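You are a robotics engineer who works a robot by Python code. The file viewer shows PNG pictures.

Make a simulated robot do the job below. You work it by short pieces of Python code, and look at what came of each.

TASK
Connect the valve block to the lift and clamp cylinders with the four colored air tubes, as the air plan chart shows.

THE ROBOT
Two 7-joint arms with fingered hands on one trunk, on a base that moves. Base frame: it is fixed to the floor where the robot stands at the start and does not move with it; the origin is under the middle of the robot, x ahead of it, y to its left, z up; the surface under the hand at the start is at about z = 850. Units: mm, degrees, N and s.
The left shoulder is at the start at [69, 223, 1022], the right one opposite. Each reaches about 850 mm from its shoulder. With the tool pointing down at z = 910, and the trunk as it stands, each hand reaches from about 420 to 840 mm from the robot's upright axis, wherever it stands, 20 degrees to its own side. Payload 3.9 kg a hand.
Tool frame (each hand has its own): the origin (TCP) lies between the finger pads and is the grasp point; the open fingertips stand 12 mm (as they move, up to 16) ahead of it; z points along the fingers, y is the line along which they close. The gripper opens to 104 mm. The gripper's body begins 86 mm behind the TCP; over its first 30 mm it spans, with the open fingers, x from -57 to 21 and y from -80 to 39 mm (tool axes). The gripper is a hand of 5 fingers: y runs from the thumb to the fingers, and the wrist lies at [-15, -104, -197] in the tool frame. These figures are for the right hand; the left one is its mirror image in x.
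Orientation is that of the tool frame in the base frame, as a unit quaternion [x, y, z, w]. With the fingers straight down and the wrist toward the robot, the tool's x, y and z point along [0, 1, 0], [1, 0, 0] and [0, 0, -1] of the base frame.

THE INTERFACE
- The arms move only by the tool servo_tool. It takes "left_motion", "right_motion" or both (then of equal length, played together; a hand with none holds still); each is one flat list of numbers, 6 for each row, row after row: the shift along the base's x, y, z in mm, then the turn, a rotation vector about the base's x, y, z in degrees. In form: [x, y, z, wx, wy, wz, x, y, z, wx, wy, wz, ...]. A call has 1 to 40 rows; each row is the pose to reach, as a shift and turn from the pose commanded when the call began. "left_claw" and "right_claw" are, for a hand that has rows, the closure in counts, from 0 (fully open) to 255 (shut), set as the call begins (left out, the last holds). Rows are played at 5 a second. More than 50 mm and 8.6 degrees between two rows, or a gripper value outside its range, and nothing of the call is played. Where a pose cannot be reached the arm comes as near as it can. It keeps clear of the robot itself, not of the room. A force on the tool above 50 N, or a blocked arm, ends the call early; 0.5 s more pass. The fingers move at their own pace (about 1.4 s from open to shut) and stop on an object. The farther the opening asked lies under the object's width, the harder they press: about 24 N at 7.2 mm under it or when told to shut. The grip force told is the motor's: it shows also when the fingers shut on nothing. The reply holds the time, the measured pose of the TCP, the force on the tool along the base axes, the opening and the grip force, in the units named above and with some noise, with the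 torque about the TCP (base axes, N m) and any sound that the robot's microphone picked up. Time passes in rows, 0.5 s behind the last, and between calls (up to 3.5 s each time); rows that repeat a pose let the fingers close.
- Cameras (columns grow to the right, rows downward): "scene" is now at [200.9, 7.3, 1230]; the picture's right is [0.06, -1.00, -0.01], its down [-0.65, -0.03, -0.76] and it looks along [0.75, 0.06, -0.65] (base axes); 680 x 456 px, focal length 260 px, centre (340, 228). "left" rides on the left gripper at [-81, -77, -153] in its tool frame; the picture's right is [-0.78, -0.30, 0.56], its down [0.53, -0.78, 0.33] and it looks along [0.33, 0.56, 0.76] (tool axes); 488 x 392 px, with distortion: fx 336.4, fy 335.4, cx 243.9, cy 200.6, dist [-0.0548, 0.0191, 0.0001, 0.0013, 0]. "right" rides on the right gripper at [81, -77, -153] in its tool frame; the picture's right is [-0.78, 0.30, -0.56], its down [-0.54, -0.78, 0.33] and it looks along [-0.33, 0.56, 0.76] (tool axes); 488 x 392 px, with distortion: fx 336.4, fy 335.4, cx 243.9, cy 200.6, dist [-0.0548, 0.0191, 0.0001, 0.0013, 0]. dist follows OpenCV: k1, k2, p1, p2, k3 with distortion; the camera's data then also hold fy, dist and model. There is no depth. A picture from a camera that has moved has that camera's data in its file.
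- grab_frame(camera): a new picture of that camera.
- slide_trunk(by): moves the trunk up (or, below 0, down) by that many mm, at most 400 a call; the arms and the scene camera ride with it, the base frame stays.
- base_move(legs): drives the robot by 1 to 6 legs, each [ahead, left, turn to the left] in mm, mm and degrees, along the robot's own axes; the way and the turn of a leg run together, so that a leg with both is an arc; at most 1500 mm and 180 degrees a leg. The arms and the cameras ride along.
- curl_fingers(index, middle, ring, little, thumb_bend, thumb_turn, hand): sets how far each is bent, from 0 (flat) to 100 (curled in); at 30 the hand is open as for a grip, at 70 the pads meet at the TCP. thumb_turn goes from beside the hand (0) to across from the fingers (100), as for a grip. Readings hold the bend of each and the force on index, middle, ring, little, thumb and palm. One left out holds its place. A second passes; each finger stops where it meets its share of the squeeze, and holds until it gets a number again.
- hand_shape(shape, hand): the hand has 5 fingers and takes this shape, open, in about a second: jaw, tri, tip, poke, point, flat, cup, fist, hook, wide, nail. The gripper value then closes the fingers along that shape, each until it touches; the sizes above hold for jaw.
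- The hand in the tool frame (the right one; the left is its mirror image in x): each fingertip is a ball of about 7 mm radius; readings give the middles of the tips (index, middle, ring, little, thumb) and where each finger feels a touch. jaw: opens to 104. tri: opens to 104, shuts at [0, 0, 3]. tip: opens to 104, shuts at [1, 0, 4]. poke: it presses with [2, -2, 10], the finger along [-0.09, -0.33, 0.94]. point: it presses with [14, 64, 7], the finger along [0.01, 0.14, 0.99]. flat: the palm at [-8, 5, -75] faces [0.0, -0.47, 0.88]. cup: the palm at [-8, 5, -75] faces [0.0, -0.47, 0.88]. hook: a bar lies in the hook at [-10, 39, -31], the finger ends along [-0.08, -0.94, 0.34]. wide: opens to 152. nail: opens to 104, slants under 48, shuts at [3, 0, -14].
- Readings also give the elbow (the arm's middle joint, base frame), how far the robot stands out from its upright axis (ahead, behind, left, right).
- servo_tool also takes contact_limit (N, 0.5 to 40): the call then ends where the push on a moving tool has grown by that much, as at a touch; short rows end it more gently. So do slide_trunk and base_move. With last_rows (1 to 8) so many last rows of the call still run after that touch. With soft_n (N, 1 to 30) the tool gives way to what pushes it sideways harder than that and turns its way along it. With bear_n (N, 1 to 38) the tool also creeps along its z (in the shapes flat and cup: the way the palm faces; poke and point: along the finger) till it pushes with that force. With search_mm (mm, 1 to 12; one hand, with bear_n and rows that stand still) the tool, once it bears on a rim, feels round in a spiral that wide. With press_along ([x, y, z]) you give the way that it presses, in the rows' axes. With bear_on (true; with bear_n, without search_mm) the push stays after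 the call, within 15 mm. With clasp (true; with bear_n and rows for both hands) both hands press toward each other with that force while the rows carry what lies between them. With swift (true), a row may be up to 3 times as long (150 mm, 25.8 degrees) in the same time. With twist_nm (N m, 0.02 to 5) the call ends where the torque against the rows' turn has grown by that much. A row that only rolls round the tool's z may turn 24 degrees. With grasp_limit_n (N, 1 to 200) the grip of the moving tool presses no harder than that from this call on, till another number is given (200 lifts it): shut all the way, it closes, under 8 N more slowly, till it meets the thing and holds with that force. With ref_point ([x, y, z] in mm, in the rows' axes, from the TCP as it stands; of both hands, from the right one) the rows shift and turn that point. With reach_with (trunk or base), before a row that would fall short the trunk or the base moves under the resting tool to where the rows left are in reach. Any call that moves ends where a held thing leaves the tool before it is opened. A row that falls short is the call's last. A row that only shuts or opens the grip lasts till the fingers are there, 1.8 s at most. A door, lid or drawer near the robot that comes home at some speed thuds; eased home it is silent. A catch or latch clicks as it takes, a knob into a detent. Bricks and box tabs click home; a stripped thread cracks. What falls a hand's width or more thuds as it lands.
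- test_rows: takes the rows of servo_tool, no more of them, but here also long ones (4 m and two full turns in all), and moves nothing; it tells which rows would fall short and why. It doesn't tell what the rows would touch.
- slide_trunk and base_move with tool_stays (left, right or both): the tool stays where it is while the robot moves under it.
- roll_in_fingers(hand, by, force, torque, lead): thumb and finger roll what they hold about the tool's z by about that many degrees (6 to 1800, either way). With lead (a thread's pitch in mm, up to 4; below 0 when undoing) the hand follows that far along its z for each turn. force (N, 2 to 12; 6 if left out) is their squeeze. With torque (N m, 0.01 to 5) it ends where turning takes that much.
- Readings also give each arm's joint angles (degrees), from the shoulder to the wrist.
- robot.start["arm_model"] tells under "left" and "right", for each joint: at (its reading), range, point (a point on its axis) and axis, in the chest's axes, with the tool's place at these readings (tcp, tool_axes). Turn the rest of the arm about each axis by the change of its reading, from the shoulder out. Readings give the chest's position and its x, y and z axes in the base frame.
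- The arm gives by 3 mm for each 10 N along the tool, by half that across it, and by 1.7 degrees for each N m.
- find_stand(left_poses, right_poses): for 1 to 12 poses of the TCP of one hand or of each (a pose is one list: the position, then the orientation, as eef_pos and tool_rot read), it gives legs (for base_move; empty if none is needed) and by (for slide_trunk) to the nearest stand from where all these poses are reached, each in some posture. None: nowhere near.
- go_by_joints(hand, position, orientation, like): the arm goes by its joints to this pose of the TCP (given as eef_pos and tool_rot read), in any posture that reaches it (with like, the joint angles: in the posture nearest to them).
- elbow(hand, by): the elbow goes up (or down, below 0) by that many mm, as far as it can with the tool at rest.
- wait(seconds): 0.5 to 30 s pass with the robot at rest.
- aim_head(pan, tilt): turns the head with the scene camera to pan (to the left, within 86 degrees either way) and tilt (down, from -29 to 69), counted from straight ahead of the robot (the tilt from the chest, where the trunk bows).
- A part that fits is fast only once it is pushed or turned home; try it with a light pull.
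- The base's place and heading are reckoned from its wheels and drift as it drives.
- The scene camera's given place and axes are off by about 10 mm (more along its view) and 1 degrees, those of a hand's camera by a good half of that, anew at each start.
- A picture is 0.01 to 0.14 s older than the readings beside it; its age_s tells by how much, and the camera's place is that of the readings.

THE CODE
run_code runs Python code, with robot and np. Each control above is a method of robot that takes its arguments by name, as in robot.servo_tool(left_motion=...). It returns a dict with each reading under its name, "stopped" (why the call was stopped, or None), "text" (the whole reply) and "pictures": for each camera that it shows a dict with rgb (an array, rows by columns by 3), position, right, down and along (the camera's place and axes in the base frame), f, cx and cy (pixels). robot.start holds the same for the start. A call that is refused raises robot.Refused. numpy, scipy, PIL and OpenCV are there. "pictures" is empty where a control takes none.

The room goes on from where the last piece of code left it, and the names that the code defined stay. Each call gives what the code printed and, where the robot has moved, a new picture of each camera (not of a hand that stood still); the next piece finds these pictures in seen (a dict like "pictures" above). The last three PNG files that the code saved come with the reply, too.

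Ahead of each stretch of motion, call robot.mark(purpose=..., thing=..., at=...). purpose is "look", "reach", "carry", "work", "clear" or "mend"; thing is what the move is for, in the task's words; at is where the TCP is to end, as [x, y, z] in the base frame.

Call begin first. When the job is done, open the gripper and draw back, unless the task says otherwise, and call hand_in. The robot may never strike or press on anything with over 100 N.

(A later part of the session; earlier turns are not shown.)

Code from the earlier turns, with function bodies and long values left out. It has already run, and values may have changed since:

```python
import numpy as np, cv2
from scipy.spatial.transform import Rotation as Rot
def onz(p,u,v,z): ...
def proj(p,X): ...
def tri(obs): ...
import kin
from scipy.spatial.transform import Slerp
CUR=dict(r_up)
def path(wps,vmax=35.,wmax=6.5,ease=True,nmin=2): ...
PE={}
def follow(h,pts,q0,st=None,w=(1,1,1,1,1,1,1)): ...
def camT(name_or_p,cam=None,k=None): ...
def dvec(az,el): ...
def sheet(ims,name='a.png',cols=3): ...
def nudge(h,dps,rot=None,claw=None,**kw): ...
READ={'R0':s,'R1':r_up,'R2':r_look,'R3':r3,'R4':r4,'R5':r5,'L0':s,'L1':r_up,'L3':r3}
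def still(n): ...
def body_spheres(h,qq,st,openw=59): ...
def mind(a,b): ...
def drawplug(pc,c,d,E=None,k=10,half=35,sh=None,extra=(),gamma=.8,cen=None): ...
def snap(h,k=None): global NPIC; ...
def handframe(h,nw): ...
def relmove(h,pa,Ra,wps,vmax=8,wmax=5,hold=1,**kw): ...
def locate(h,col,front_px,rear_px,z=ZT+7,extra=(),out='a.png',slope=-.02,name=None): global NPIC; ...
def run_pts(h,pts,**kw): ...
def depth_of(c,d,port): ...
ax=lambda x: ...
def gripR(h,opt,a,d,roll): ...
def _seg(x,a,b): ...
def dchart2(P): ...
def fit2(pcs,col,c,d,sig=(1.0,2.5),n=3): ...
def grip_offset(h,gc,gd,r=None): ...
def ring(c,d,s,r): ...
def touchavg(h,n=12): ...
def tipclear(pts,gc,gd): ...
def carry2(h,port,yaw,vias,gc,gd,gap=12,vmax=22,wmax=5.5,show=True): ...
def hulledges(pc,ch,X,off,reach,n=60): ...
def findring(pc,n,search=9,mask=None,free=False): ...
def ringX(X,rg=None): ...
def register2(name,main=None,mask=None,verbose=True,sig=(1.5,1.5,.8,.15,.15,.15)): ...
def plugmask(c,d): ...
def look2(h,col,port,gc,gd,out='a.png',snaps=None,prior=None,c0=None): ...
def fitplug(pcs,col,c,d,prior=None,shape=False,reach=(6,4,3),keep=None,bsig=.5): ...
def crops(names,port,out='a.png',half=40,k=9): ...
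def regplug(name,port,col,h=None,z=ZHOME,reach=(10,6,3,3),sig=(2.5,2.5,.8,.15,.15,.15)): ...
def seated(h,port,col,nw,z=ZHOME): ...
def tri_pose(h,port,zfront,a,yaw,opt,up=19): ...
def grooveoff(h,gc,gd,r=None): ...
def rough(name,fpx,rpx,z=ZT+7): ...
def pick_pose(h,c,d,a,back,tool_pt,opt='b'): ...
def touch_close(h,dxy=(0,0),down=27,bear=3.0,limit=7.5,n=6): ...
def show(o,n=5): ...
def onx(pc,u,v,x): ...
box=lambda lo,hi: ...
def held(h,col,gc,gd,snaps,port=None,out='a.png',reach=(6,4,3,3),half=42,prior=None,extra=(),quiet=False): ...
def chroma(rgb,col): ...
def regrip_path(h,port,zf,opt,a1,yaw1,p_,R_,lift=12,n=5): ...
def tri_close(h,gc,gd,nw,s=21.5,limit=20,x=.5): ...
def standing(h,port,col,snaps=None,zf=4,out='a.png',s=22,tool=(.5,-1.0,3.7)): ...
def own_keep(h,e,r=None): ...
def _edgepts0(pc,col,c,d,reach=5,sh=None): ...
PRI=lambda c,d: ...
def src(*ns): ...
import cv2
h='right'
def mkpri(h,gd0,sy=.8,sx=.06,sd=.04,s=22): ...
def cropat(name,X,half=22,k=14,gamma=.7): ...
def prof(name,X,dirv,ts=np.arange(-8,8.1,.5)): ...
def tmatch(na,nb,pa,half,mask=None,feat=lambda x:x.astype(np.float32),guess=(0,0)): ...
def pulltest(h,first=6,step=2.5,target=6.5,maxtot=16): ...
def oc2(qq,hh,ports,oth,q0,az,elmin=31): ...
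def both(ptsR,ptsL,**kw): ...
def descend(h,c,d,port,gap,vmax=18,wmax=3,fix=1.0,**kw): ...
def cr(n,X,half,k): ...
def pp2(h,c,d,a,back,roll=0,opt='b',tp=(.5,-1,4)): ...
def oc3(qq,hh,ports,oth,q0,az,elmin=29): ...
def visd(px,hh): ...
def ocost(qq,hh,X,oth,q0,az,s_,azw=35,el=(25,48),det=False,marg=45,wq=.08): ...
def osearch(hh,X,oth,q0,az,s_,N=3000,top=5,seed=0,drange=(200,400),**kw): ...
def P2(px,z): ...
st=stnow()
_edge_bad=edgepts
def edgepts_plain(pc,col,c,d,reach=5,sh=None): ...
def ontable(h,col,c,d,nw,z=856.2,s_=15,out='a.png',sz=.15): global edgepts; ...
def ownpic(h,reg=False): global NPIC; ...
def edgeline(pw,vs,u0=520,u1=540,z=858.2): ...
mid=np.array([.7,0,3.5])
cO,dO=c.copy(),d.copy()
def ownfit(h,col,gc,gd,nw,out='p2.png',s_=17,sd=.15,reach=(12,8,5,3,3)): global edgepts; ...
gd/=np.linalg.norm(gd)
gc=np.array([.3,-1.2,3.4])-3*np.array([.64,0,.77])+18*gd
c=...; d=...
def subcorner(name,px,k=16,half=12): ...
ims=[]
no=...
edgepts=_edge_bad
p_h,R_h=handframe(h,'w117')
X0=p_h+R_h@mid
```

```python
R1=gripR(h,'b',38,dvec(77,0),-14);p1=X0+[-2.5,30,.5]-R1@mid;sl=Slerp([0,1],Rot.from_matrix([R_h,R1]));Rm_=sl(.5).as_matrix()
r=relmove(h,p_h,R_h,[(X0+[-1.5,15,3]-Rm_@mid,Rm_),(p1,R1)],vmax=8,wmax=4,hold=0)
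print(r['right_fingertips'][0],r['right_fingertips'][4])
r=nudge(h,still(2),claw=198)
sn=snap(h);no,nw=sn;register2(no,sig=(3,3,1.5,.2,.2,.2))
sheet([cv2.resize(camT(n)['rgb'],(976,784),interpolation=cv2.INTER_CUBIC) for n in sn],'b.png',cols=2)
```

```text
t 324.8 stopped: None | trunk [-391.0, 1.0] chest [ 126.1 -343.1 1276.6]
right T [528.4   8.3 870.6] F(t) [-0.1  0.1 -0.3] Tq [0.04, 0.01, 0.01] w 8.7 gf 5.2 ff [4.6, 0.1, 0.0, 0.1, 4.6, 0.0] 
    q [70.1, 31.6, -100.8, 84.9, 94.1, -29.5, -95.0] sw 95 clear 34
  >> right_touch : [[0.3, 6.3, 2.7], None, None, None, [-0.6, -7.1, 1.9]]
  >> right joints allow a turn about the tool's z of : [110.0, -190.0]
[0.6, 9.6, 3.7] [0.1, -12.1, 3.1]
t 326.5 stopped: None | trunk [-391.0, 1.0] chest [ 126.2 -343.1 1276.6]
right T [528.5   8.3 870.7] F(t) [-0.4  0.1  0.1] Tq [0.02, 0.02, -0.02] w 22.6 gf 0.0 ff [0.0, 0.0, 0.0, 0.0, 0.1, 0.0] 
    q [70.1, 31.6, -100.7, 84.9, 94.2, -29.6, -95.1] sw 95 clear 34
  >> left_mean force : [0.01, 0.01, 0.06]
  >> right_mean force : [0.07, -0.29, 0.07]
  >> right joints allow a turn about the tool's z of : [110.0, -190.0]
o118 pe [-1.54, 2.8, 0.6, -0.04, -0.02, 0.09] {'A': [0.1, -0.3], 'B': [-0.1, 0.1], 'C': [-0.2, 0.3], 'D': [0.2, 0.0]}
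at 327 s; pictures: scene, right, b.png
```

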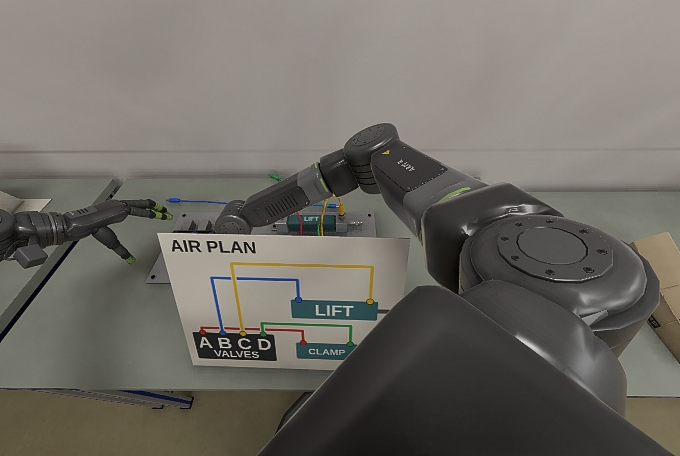

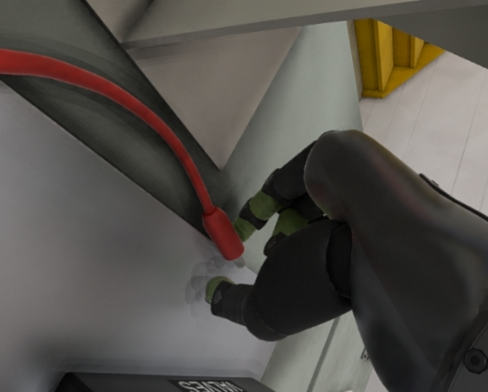

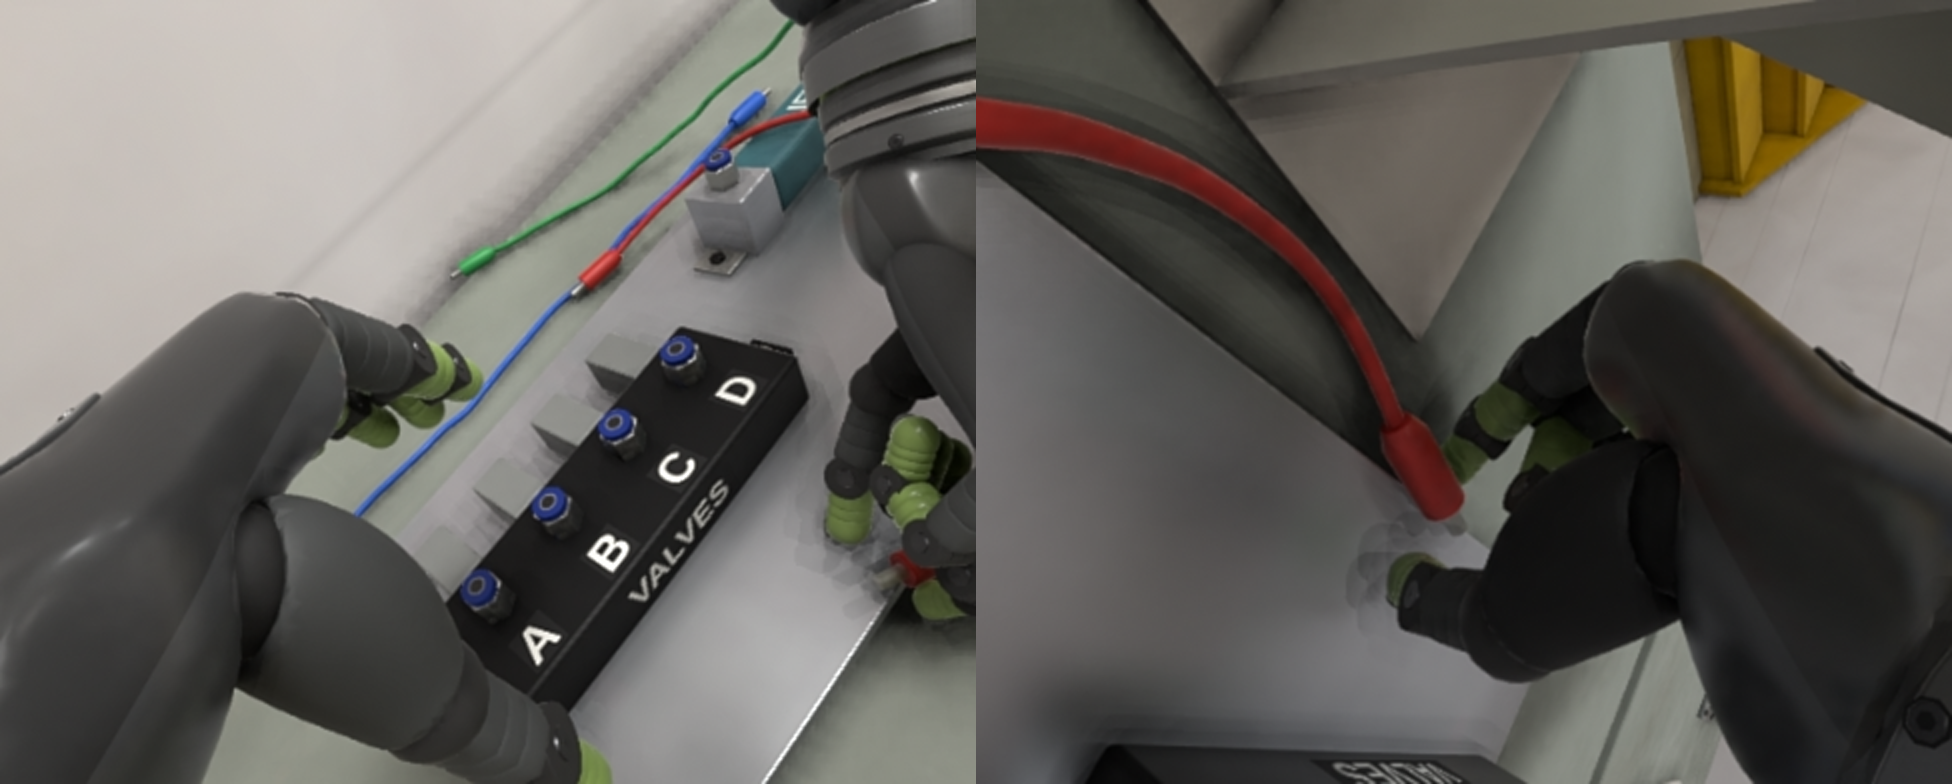

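```python
pw=camT(nw);po=camT(no);p_h,R_h=handframe(h,nw);f=np.array(CUR[h+'_fingertips']);print('tips',p_h+R_h@f[0],p_h+R_h@f[4])
print('corner',onz(pw,(1417-976)/2,340/2,851.5),[onz(pw,(x-976)/2,y/2,858.2) for x,y in ((980,167),(1200,330),(1390,478))])
print('stem tip',tri([(pw,(1461-976)/2,532/2),(po,876/2,584/2)]) if False else '')
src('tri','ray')
edgepts=edgepts_plain
for z in (860,863,866):
    c0,d0=rough(nw,(234,252),(213,214),z)
    c,d,sh,E,inf=fitplug([pw],'r',c0,d0,prior=lambda c,d:[((c-13*d)[2]-z)/.2,d[2]/.15],reach=(8,5,3,3));print(z,c,d.round(3).tolist(),inf,'tip',c+11*d,'obs px',proj(po,np.array([c,c+11*d])).round(1).tolist())
edgepts=_edge_bad
sheet([drawplug(pw,c,d,E[0],k=9,half=42),cropat(no,c,42,9,.6)],'a.png');print(proj(po,c))
```

```text
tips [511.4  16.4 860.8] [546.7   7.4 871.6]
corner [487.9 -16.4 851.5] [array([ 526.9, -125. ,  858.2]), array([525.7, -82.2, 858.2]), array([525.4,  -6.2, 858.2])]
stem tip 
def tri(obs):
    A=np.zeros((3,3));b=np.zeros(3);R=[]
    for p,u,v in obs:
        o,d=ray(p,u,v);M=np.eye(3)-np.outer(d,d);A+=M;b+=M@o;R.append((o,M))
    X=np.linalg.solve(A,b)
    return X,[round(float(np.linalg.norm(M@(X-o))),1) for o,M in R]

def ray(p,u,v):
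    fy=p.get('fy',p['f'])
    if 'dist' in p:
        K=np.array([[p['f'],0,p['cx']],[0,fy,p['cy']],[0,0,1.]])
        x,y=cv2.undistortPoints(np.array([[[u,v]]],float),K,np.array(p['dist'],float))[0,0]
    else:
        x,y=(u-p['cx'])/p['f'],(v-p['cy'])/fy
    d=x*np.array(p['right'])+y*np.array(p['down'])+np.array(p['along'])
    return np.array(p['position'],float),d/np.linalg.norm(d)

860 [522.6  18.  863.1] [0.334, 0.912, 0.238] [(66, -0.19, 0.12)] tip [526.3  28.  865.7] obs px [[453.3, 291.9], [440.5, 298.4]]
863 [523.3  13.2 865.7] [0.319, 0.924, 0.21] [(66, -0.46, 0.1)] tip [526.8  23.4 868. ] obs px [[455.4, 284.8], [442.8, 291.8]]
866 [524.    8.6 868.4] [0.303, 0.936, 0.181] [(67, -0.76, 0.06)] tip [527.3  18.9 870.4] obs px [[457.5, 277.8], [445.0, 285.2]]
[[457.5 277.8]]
at 327 s; pictures: a.png
```

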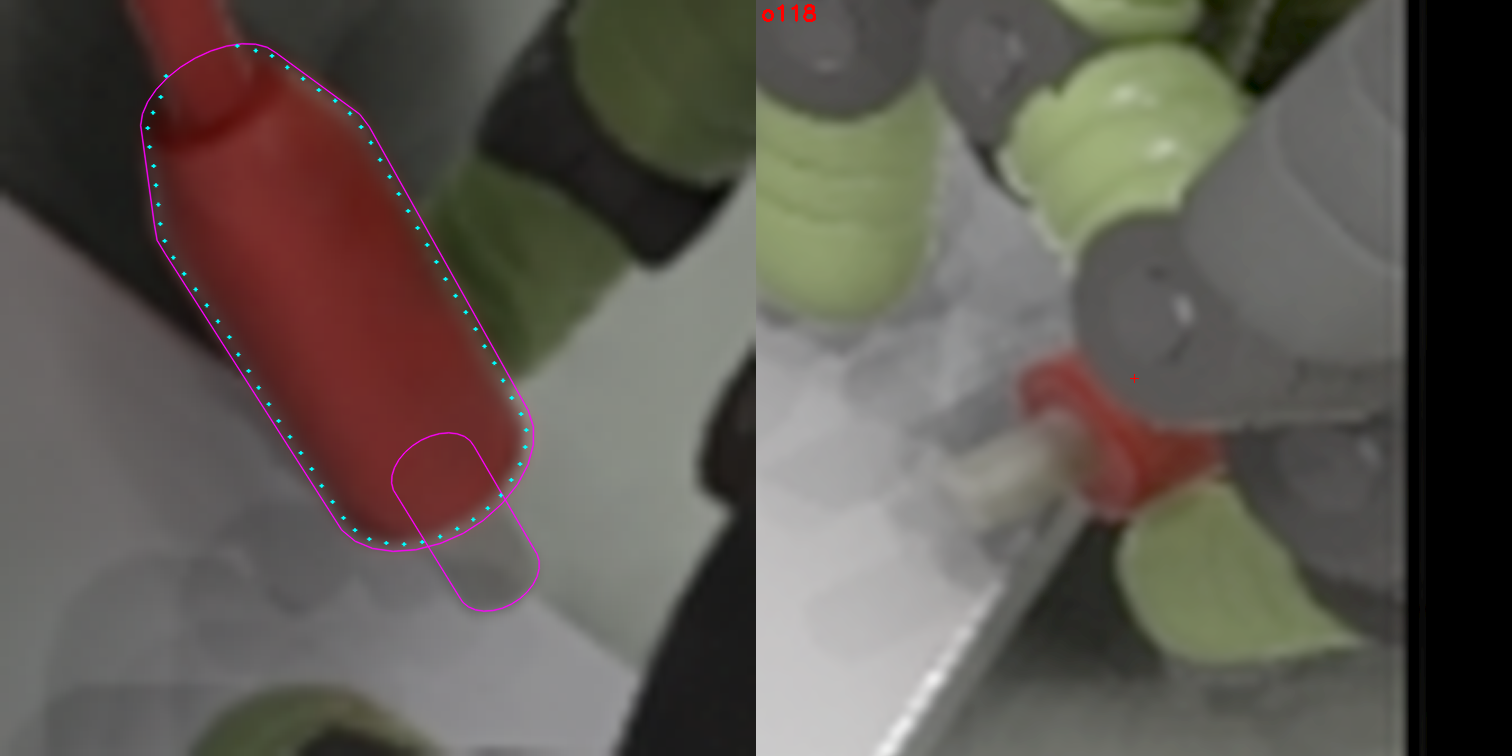

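```python
yv=R_h[:,1];print(yv)
tgt=np.array([5.6,-12.5,0])+yv*2.6
r=nudge(h,[tgt*t+np.array([1.,0,0])*np.sin(np.pi*t) for t in (.15,.35,.55,.75,.92,1,1)],claw=209)
print(r['right_fingertips'][0],r['right_fingertips'][4])
sn=snap(h);no,nw=sn;register2(no,sig=(3,3,1.5,.2,.2,.2))
pw=camT(nw);po=camT(no);p_h,R_h=handframe(h,nw);f=np.array(CUR[h+'_fingertips']);print('tips',p_h+R_h@f[0],p_h+R_h@f[4])
sheet([cv2.resize(camT(n)['rgb'],(976,784),interpolation=cv2.INTER_CUBIC) for n in sn],'b.png',cols=2)
```

```text
[-0.9  0.2 -0.2]
t 328.2 stopped: None | trunk [-391.0, 1.0] chest [ 126.2 -343.2 1276.6]
right T [533.2  -3.1 868.4] F(t) [-0.1  0.3  0.3] Tq [0.0, 0.01, -0.02] w 17.3 gf 0.0 ff [0.2, 0.0, 0.1, 0.1, 0.0, 0.1] 
    q [70.7, 33.7, -102.0, 86.7, 95.0, -28.6, -95.9] sw 96 clear 38
  >> right joints allow a turn about the tool's z of : [110.0, -190.0]
[-0.2, 16.5, 3.8] [-0.2, -17.7, 3.4]
o119 pe [-1.55, 2.82, 0.68, -0.04, -0.02, 0.09] {'A': [0.1, -0.3], 'B': [-0.1, 0.1], 'C': [-0.2, 0.3], 'D': [0.2, 0.0]}
tips [519.2   3.5 860. ] [551.5  -4.  868.5]
at 328 s; pictures: scene, right, b.png
```

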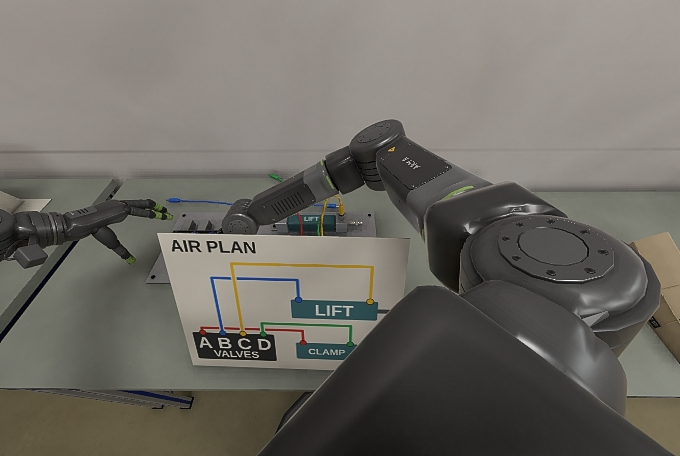

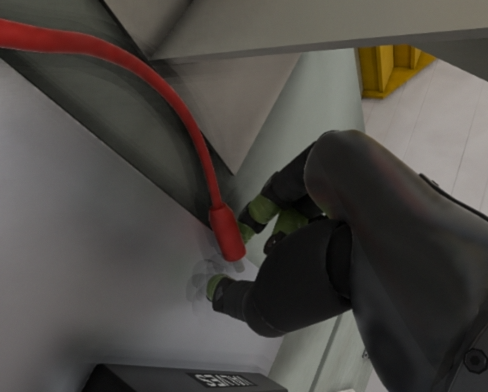

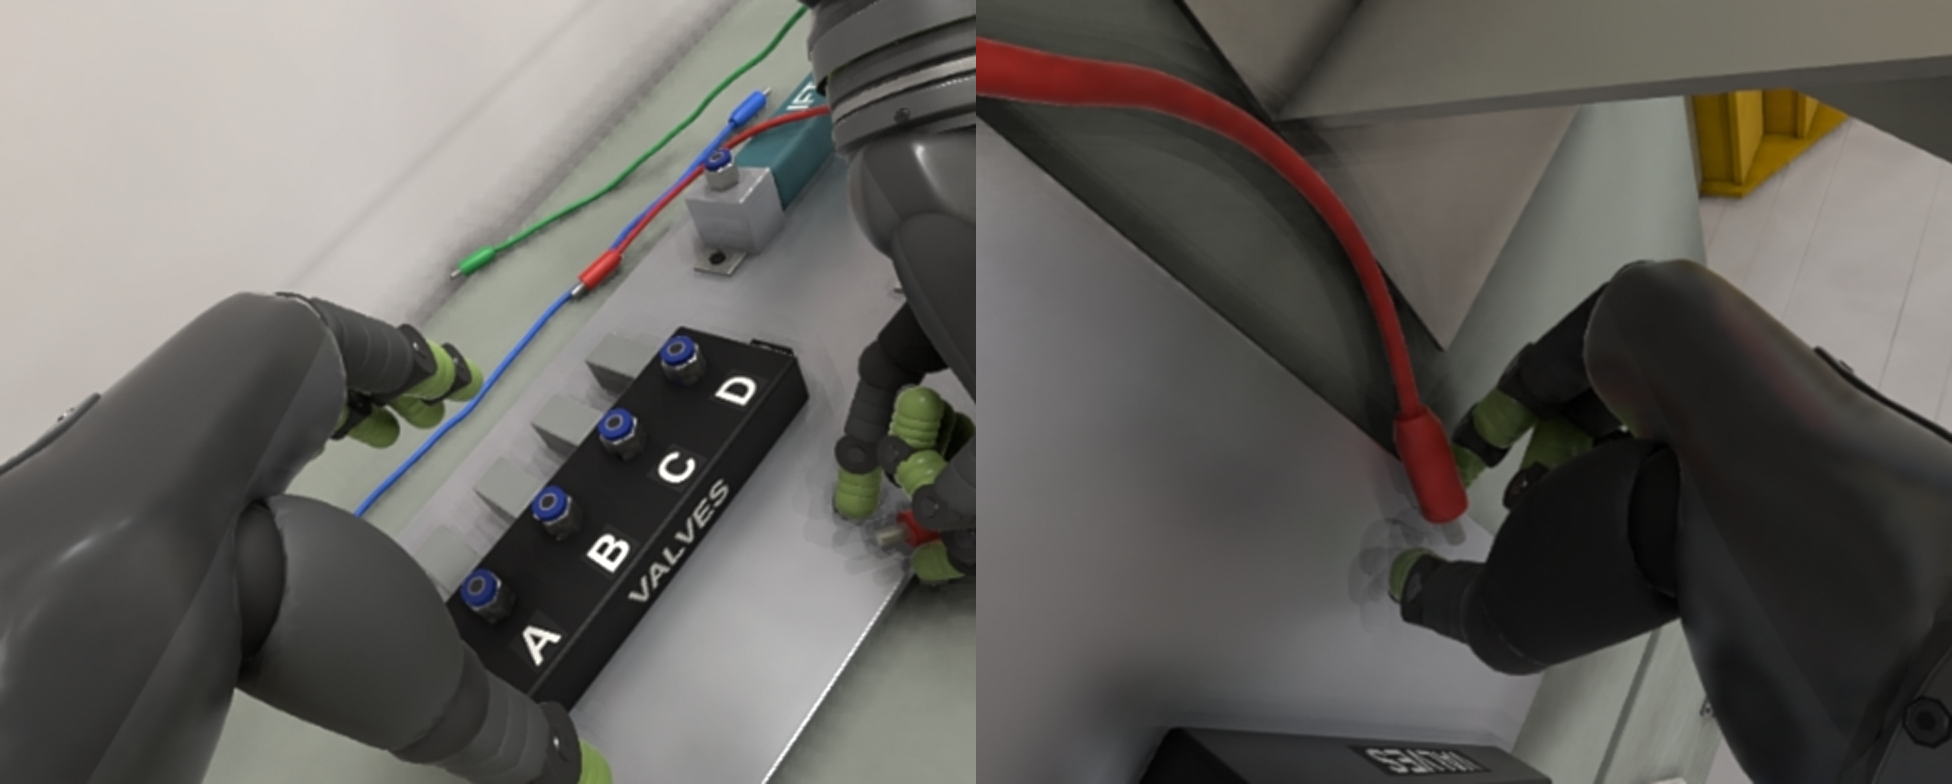

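```python
def bridge(no,nw,fpx,rpx,zs=(861,863,865)):
    global edgepts
    pw=camT(nw);po=camT(no);p_h,R_h=handframe(h,nw);f=np.array(READ[nw][h+'_fingertips']);edgepts=edgepts_plain;out=[]
    for z in zs:
        c0,d0=rough(nw,fpx,rpx,z)
        c,d,sh,E,inf=fitplug([pw],'r',c0,d0,prior=lambda c,d:[((c-13*d)[2]-z)/.2,d[2]/.15],reach=(8,5,3,3));out.append((c,d,E))
        rel=[]
        for j in (0,4):
            w=p_h+R_h@f[j]-c;rel.append((round(-w@d,1),round(np.linalg.norm(w-d*(w@d)),1)))
        print(z,c,d.round(2).tolist(),'az %.0f'%np.degrees(np.arctan2(d[1],d[0])),inf,'tips (s,dist)',rel,'obs px',proj(po,np.array([c,c+11*d])).round(1).tolist())
    edgepts=_edge_bad;c,d,E=out[len(out)//2]
    sheet([drawplug(pw,c,d,E[0],k=9,half=42),cropat(no,c,42,9,.6)],'a.png');print(proj(po,c));return c,d
print('corner',onz(pw,(1447-976)/2,350/2,851.5),[onz(pw,(x-976)/2,y/2,858.2) for x,y in ((980,120),(1200,295),(1395,455))])
c,d=bridge(no,nw,(234,254),(219,212))
```

```text
corner [488.9 -16.5 851.5] [array([ 528.1, -141. ,  858.2]), array([526.8, -99.7, 858.2]), array([525.7, -24.2, 858.2])]
861 [529.9   2.8 864.3] [0.51, 0.82, 0.25] az 58 [(66, -0.29, 0.08)] tips (s,dist) [(np.float64(6.0), np.float64(9.8)), (np.float64(-6.6), np.float64(22.1))] obs px [[454.1, 270.7], [439.8, 274.6]]
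863 [530.3  -0.3 866. ] [0.5, 0.83, 0.23] az 59 [(66, -0.49, 0.06)] tips (s,dist) [(np.float64(3.8), np.float64(12.6)), (np.float64(-8.1), np.float64(20.1))] obs px [[455.4, 266.2], [441.3, 270.5]]
865 [530.8  -3.5 867.8] [0.49, 0.85, 0.21] az 60 [(66, -0.7, 0.05)] tips (s,dist) [(np.float64(1.4), np.float64(15.5)), (np.float64(-9.8), np.float64(18.2))] obs px [[456.8, 261.6], [442.7, 266.2]]
[[455.4 266.2]]
at 328 s; pictures: a.png
```

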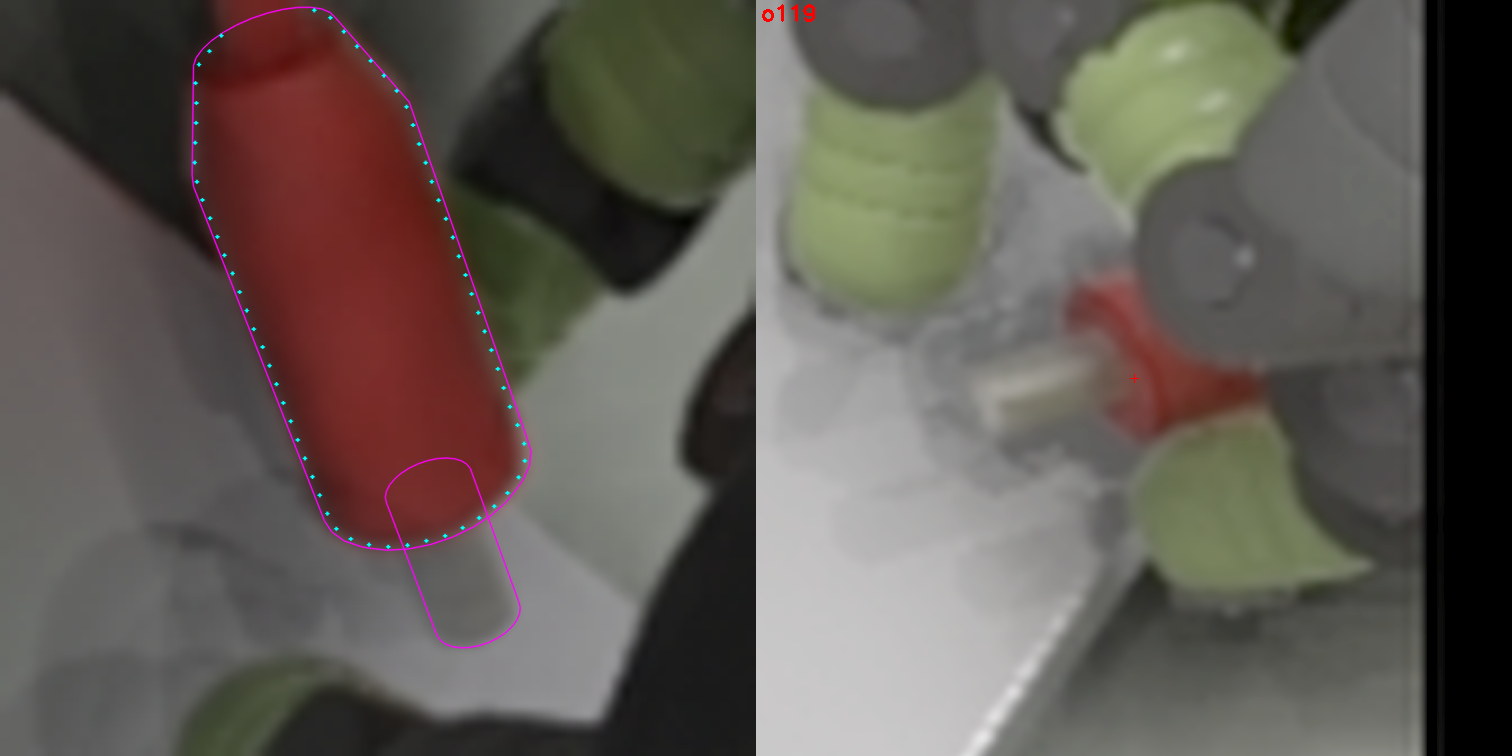

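```python
cT,dT_=c+[2.3,1.4,0],d.copy()
for az in (59,65,71):
  for a in (20,26,32):
    for roll in (-19,):
        dd=dvec(az,13.3);R1=gripR(h,'b',a,dd,roll);p1=cT-16*dT_-R1@mid
        f=follow(h,path([(p_h,R_h),(p1,R1)],10,4),CUR[h+'_joint angles']);P,rr=kin.hpts(h,p1,R1);print(az,a,roll,f[:,8:].min(0),(kin.dbig(P)-rr).argmin(),f[-1],'y',R1[:,1].round(2))
```

```text
59 20 -19 [-14.8 -12.8  23.4] 0 [ 66.5  30.6 -97.6  94.9  48.8 -41.3 -35.9  89.  -14.8 -12.8  25.9] y [-0.8  0.6 -0.3]
59 26 -19 [-15.9 -21.7  22.8] 1 [ 60.1  32.7 -91.9  97.6  39.1 -41.2 -37.   83.5 -15.9 -21.7  22.8] y [-0.8  0.6 -0.3]
59 32 -19 [-15.1 -23.   19.4] 1 [ 54.   34.2 -87.2  99.6  30.2 -39.9 -38.5  79.  -15.1 -23.   19.4] y [-0.8  0.6 -0.3]
65 20 -19 [-5.1 -5.3 24. ] 1 [  68.7   31.3 -100.2   93.9   55.9  -37.3  -45.3   92.    -5.1   -5.3   25.9] y [-0.8  0.5 -0.3]
65 26 -19 [ -4.6 -11.9  22.8] 1 [ 62.7  33.7 -94.9  96.6  46.3 -36.5 -45.9  87.   -4.6 -11.9  22.8] y [-0.8  0.5 -0.3]
65 32 -19 [ -2.4 -20.1  19.4] 2 [ 57.   35.6 -90.3  98.6  37.8 -34.5 -47.   83.   -2.4 -20.1  19.4] y [-0.8  0.5 -0.3]
71 20 -19 [ 4.8  2.7 23.9] 1 [  71.4   31.5 -103.4   92.7   64.6  -33.6  -56.    95.5    4.8    2.7   25.9] y [-0.9  0.4 -0.3]
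71 26 -19 [ 6.8 -6.3 22.8] 2 [ 65.9  34.3 -98.5  95.3  55.5 -32.  -56.3  91.    6.8  -6.3  22.8] y [-0.9  0.4 -0.3]
71 32 -19 [  9.  -14.8  19.4] 2 [ 60.2  36.5 -93.7  97.1  47.7 -29.6 -57.9  87.    9.  -14.8  19.4] y [-0.9  0.4 -0.3]
at 328 s; pictures: none, as the robot has not moved
```

```python
midO=(f0:=np.array(CUR[h+'_fingertips']))[[0,4]].mean(0);X0=p_h+R_h@midO
R1=gripR(h,'b',23,dvec(75,13.3),-17);X1=c-14*d;X1[2]=864.8;print(X0,X1,np.degrees(Rot.from_matrix(R1@R_h.T).as_rotvec()))
lat=np.array([-.86,.51,0]);sl=Slerp([0,1],Rot.from_matrix([R_h,R1]))
wps=[(X-sl(t).as_matrix()@midO,sl(t).as_matrix()) for X,t in ((X0+lat*5+[0,0,.6],.1),((X0+X1)/2+lat*3.3+[0,0,.6],.55),(X1,1))]
f=follow(h,path([(p_h,R_h)]+wps,5,3),CUR[h+'_joint angles']);print(f[:,8:].min(0),f[-1])
```

```text
[535.3  -0.2 864.2] [523.3 -12.  864.8] [-1.6 -2.4 -6.6]
[17.1  2.6 21. ] [  72.4   33.2 -105.6   92.8   71.8  -27.8  -66.9   98.    17.1    2.6   28.1]
at 328 s; pictures: none, as the robot has not moved
```

```python
R1=gripR(h,'b',21,dvec(76,13.3),-17);sl=Slerp([0,1],Rot.from_matrix([R_h,R1]))
wps=[(X-sl(t).as_matrix()@midO,sl(t).as_matrix()) for X,t in ((X0+lat*5+[0,0,.6],.1),((X0+X1)/2+lat*3.3+[0,0,.6],.55),(X1,1))]
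f=follow(h,path([(p_h,R_h)]+wps,5,3),CUR[h+'_joint angles']);print(f[:,8:].min(0))
r=relmove(h,p_h,R_h,wps,vmax=5,wmax=3,hold=1,contact_limit=4)
sn=snap(h);no,nw=sn;register2(no,sig=(3,3,1.5,.2,.2,.2))
pw=camT(nw);po=camT(no);p_h,R_h=handframe(h,nw);f=np.array(CUR[h+'_fingertips']);print('tips',p_h+R_h@f[0],p_h+R_h@f[4])
sheet([cv2.resize(camT(n)['rgb'],(976,784),interpolation=cv2.INTER_CUBIC) for n in sn],'b.png',cols=2)
c,d=bridge(no,nw,proj(pw,c-3*d)[0],proj(pw,c-30*d)[0])
```

```text
[17.9  6.4 21.1]
t 330.4 stopped: None | trunk [-391.0, 1.0] chest [ 126.  -343.3 1276.6]
right T [521.6 -14.2 869.9] F(t) [-0.3 -0.6 -0.6] Tq [0.03, 0.01, 0.03] w 17.3 gf 0.0 ff [0.1, 0.0, 0.0, 0.0, 0.1, 0.0] 
    q [74.0, 32.9, -106.7, 93.1, 74.3, -29.0, -67.4] sw 99 clear 14
  >> right joints allow a turn about the tool's z of : [110.0, -190.0]
o120 pe [-1.59, 2.85, 0.45, -0.04, -0.02, 0.09] {'A': [0.0, -0.3], 'B': [-0.1, 0.1], 'C': [-0.1, 0.3], 'D': [0.2, 0.0]}
tips [507.8  -8.7 860.3] [538.7 -19.2 870.5]
861 [525.   -3.7 863.8] [0.41, 0.89, 0.22] az 65 [(66, -0.45, 0.1)] tips (s,dist) [(np.float64(12.3), np.float64(13.5)), (np.float64(6.6), np.float64(20.8))] obs px [[465.2, 267.5], [451.8, 273.1]]
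863 [524.9  -6.5 865.6] [0.4, 0.89, 0.2] az 66 [(66, -0.62, 0.09)] tips (s,dist) [(np.float64(9.9), np.float64(15.0)), (np.float64(4.7), np.float64(18.8))] obs px [[467.1, 263.4], [453.8, 269.3]]
865 [524.8  -9.4 867.3] [0.4, 0.9, 0.18] az 66 [(66, -0.79, 0.07)] tips (s,dist) [(np.float64(7.4), np.float64(16.8)), (np.float64(2.7), np.float64(17.1))] obs px [[469.0, 259.4], [455.8, 265.6]]
[[467.1 263.4]]
at 330 s; pictures: scene, right, b.png, a.png
```

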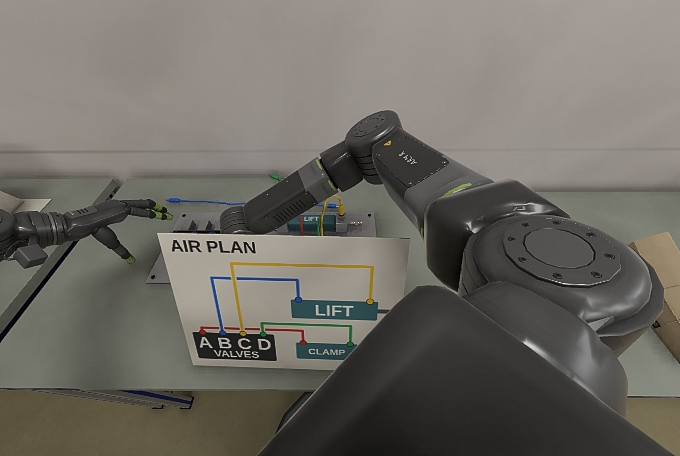

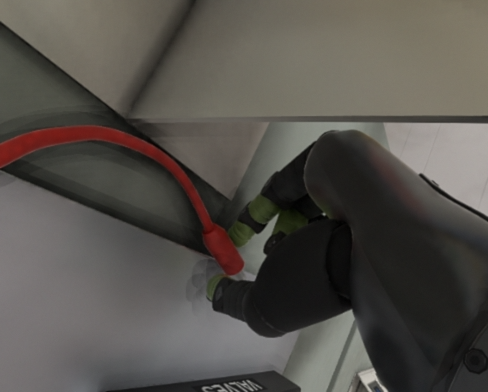

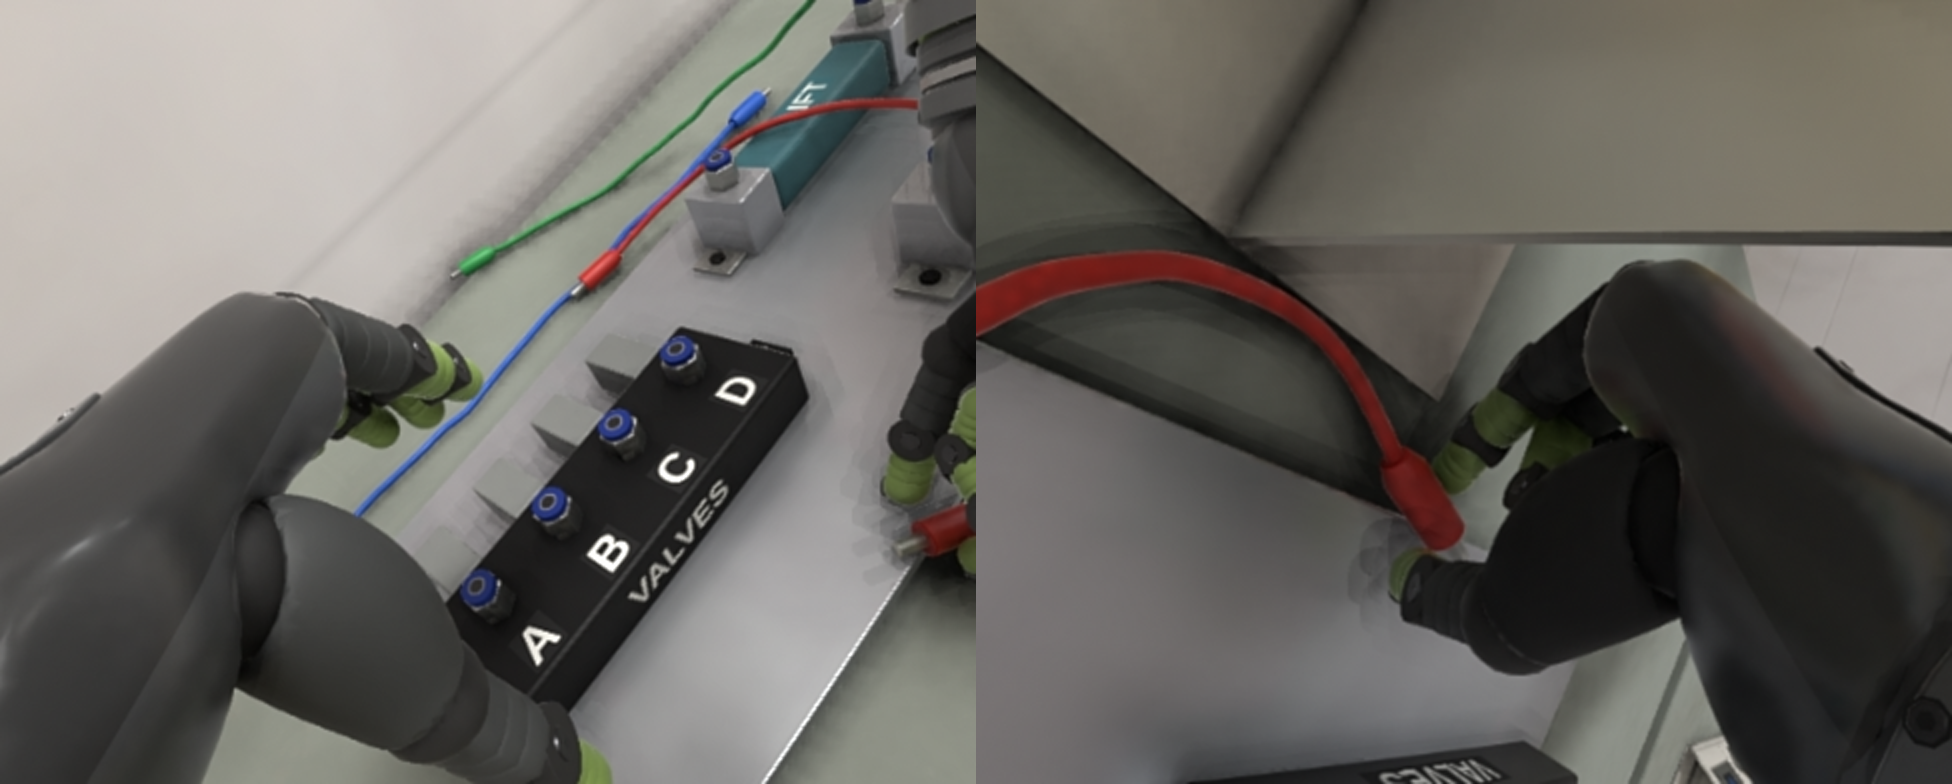

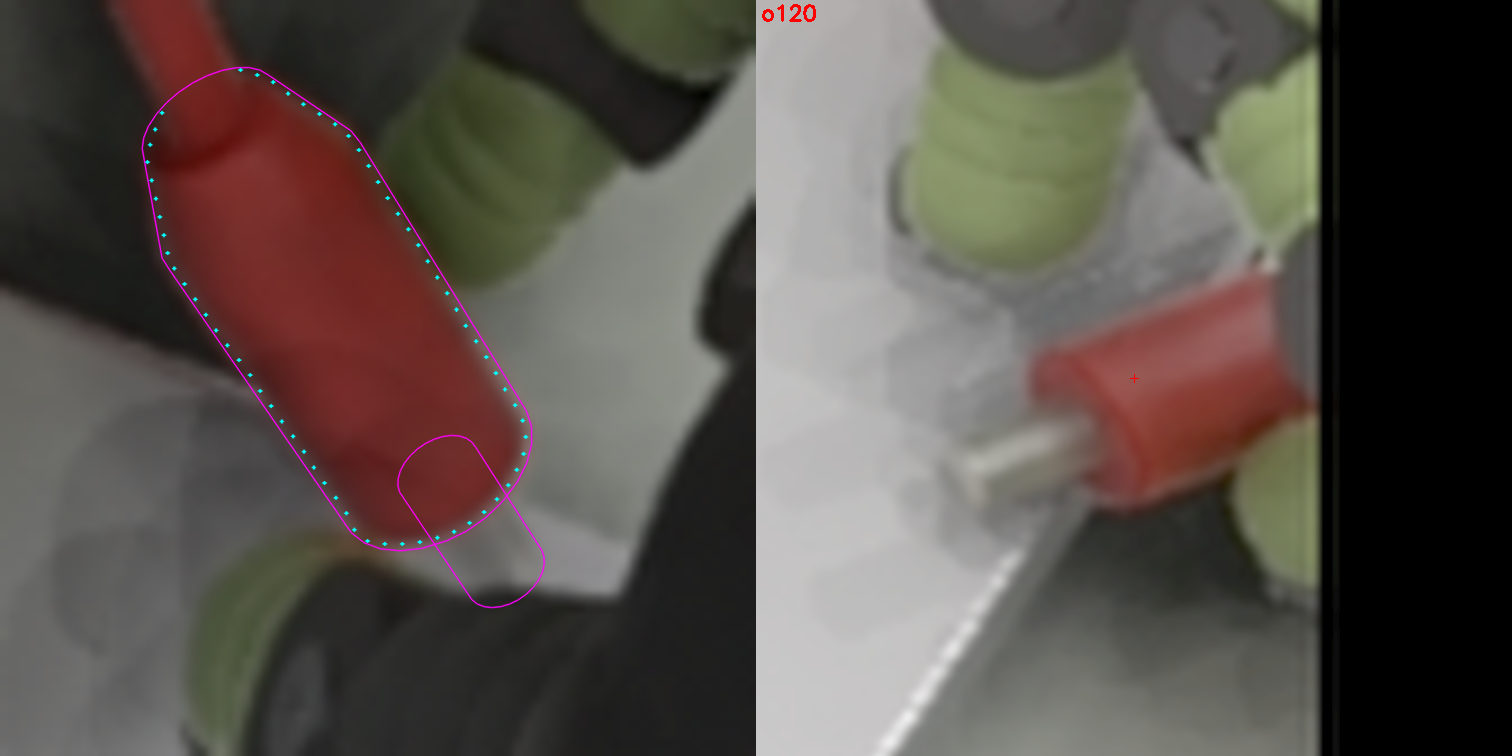

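```python
r=nudge(h,[[-.4,0,-.6],[-.9,-.3,-1.5],[-1,-.5,-2],[-1,-.5,-2],[-1,-.5,-2]],claw=255,grasp_limit_n=10)
print(r['right_fingertips'][0],r['right_fingertips'][4])
sn=snap(h);no,nw=sn;register2(no,sig=(3,3,1.5,.2,.2,.2))
pw=camT(nw);po=camT(no);p_h,R_h=handframe(h,nw);f=np.array(CUR[h+'_fingertips']);print('tips',p_h+R_h@f[0],p_h+R_h@f[4])
gd=d@R_h;gc=f[[0,4]].mean(0)+11*gd
gc,gd,c,d=ownfit(h,'r',gc,gd,nw,s_=11);print(proj(po,c+[2.3,1.4,0]))
sheet([cropat(no,c+[2.3,1.4,0],42,9,.6)],'a.png')
```

```text
t 332.3 stopped: None | trunk [-391.0, 1.0] chest [ 125.8 -343.3 1276.6]
right T [519.9 -13.1 868.4] F(t) [-0.9  0.1  1.4] Tq [0.01, 0.01, 0.0] w 9.8 gf 9.7 ff [9.5, 0.0, 0.0, 0.1, 9.6, 0.0] 
    q [73.8, 32.8, -106.7, 93.1, 73.9, -28.9, -67.2] sw 99 clear 13
  >> left_mean force : [-0.14, -0.31, 0.11]
  >> right_mean force : [-0.58, -0.21, 1.45]
  >> right_touch : [[0.9, 6.3, 4.9], None, None, None, [-0.9, -6.9, 3.6]]
  >> right joints allow a turn about the tool's z of : [110.0, -190.0]
[1.2, 9.9, 3.2] [-1.2, -11.4, 1.9]
o121 pe [-1.86, 2.38, 0.28, -0.04, -0.02, 0.07] {'A': [0.1, -0.2], 'B': [-0.2, 0.1], 'C': [-0.1, 0.3], 'D': [0.2, -0.0]}
tips [512.1 -11.6 860.9] [531.2 -16.6 869.4]
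in hand [-7.7 -1.5  8.2] [-0.919, -0.066, 0.388] [(46, -0.48, 0.06)] 
front [525.3  -5.3 865.2] dir [0.307, 0.925, 0.224] tilt 102.9 tcp(cam)-tcp(read) [ 0.  -2.  -1.5]
outward of index 1.1, of thumb 3.2; pinch 9.3 behind the front
[[461.5 264.6]]
at 332 s; pictures: scene, right, p2.png, a.png
```

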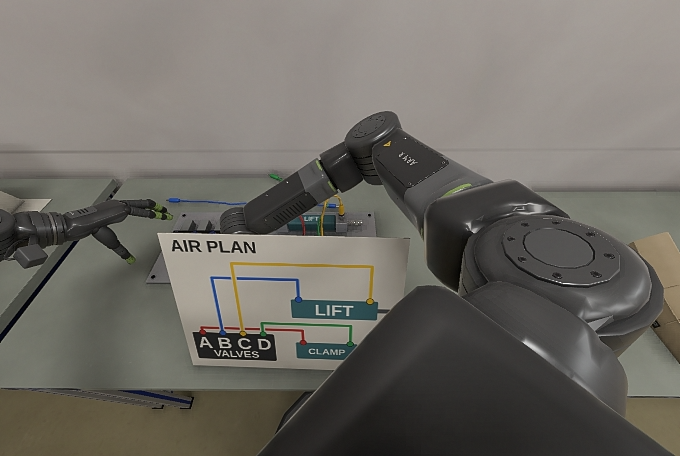

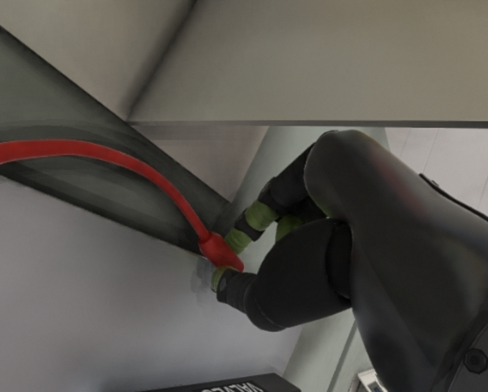

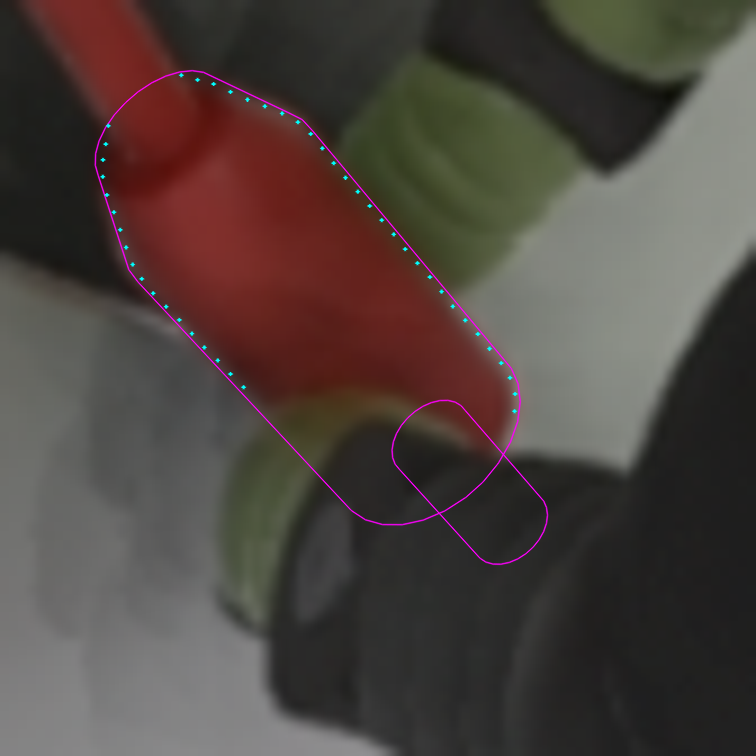

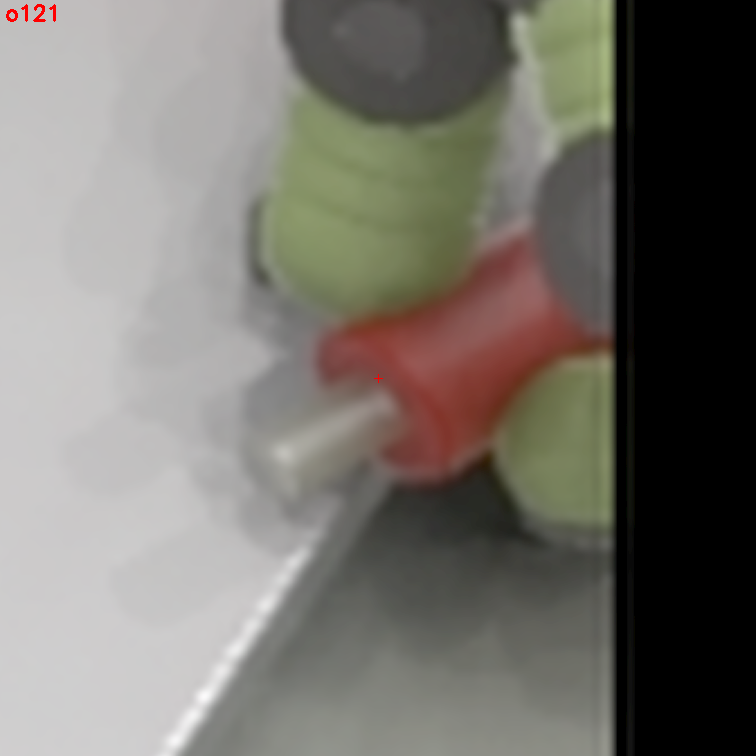

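```python
gp=gc-9.5*gd;Xp=p_h+R_h@gp;print(Xp)
R1=gripR(h,'b',37,dvec(94,0),-10);print('plug dir then',(R1@gd).round(2),np.degrees(Rot.from_matrix(R1@R_h.T).as_rotvec()))
X1=np.array([529.6,-6,871.5]);sl=Slerp([0,1],Rot.from_matrix([R_h,R1]))
wps=[(X-sl(t).as_matrix()@gp,sl(t).as_matrix()) for X,t in ((Xp+[0,1,6],.1),((Xp+X1)/2+[0,0,6.5],.55),(X1,1))]
f=follow(h,path([(p_h,R_h)]+wps,6,4),CUR[h+'_joint angles']);print(f[:,8:].min(0),f[-1])
r=relmove(h,p_h,R_h,wps,vmax=6,wmax=4,hold=1,claw=255,grasp_limit_n=7)
print(r['right_fingertips'][0],r['right_fingertips'][4])
sn=snap(h);no,nw=sn;register2(no,sig=(3,3,1.5,.2,.2,.2))
pw=camT(nw);po=camT(no);p_h,R_h=handframe(h,nw);f=np.array(CUR[h+'_fingertips']);print('tips',p_h+R_h@f[0],p_h+R_h@f[4])
gc,gd,c,d=ownfit(h,'r',gc,gd,nw,s_=10)
sheet([cv2.resize(camT(n)['rgb'],(976,784),interpolation=cv2.INTER_CUBIC) for n in sn],'b.png',cols=2)
```

```text
[522.4 -14.1 863.1]
plug dir then [-0.   1.   0.2] [ 2.5  6.6 22.7]
[16.5  4.5 19. ] [  65.    32.2  -90.    77.   113.1  -47.8 -128.2   87.9   19.4   21.    19. ]
t 334.5 stopped: None | trunk [-391.0, 1.0] chest [ 125.6 -343.  1274.5]
right T [527.5  -7.7 874.5] F(t) [-0.1 -1.3  0.5] Tq [0.02, -0.01, 0.02] w 9.0 gf 7.4 ff [6.0, 0.1, 0.0, 0.1, 6.0, 0.0] 
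    q [67.0, 32.3, -92.9, 77.5, 115.3, -46.6, -128.2] sw 90 clear 24
  >> right_touch : [[2.4, 5.9, 3.9], None, None, None, [0.8, -7.1, 4.8]]
  >> right joints allow a turn about the tool's z of : [220.0, -180.0]
[1.5, 10.6, 4.2] [0.8, -11.8, 2.9]
o122 pe [-1.91, 2.3, 0.12, -0.03, -0.01, 0.08] {'A': [0.0, -0.2], 'B': [-0.1, 0.0], 'C': [-0.2, 0.3], 'D': [0.3, -0.0]}
tips [518.   -6.2 867.4] [539.8  -4.9 872.6]
in hand [-6.1 -1.7  8.8] [-0.899, -0.105, 0.424] [(46, -0.54, 0.07)] 
front [529.3   3.5 870.3] dir [0.003, 0.978, 0.21] tilt 102.1 tcp(cam)-tcp(read) [ 0.3  1.  -1.1]
outward of index 1.0, of thumb 2.4; pinch 8.8 behind the front
at 335 s; pictures: scene, right, p2.png, b.png
```

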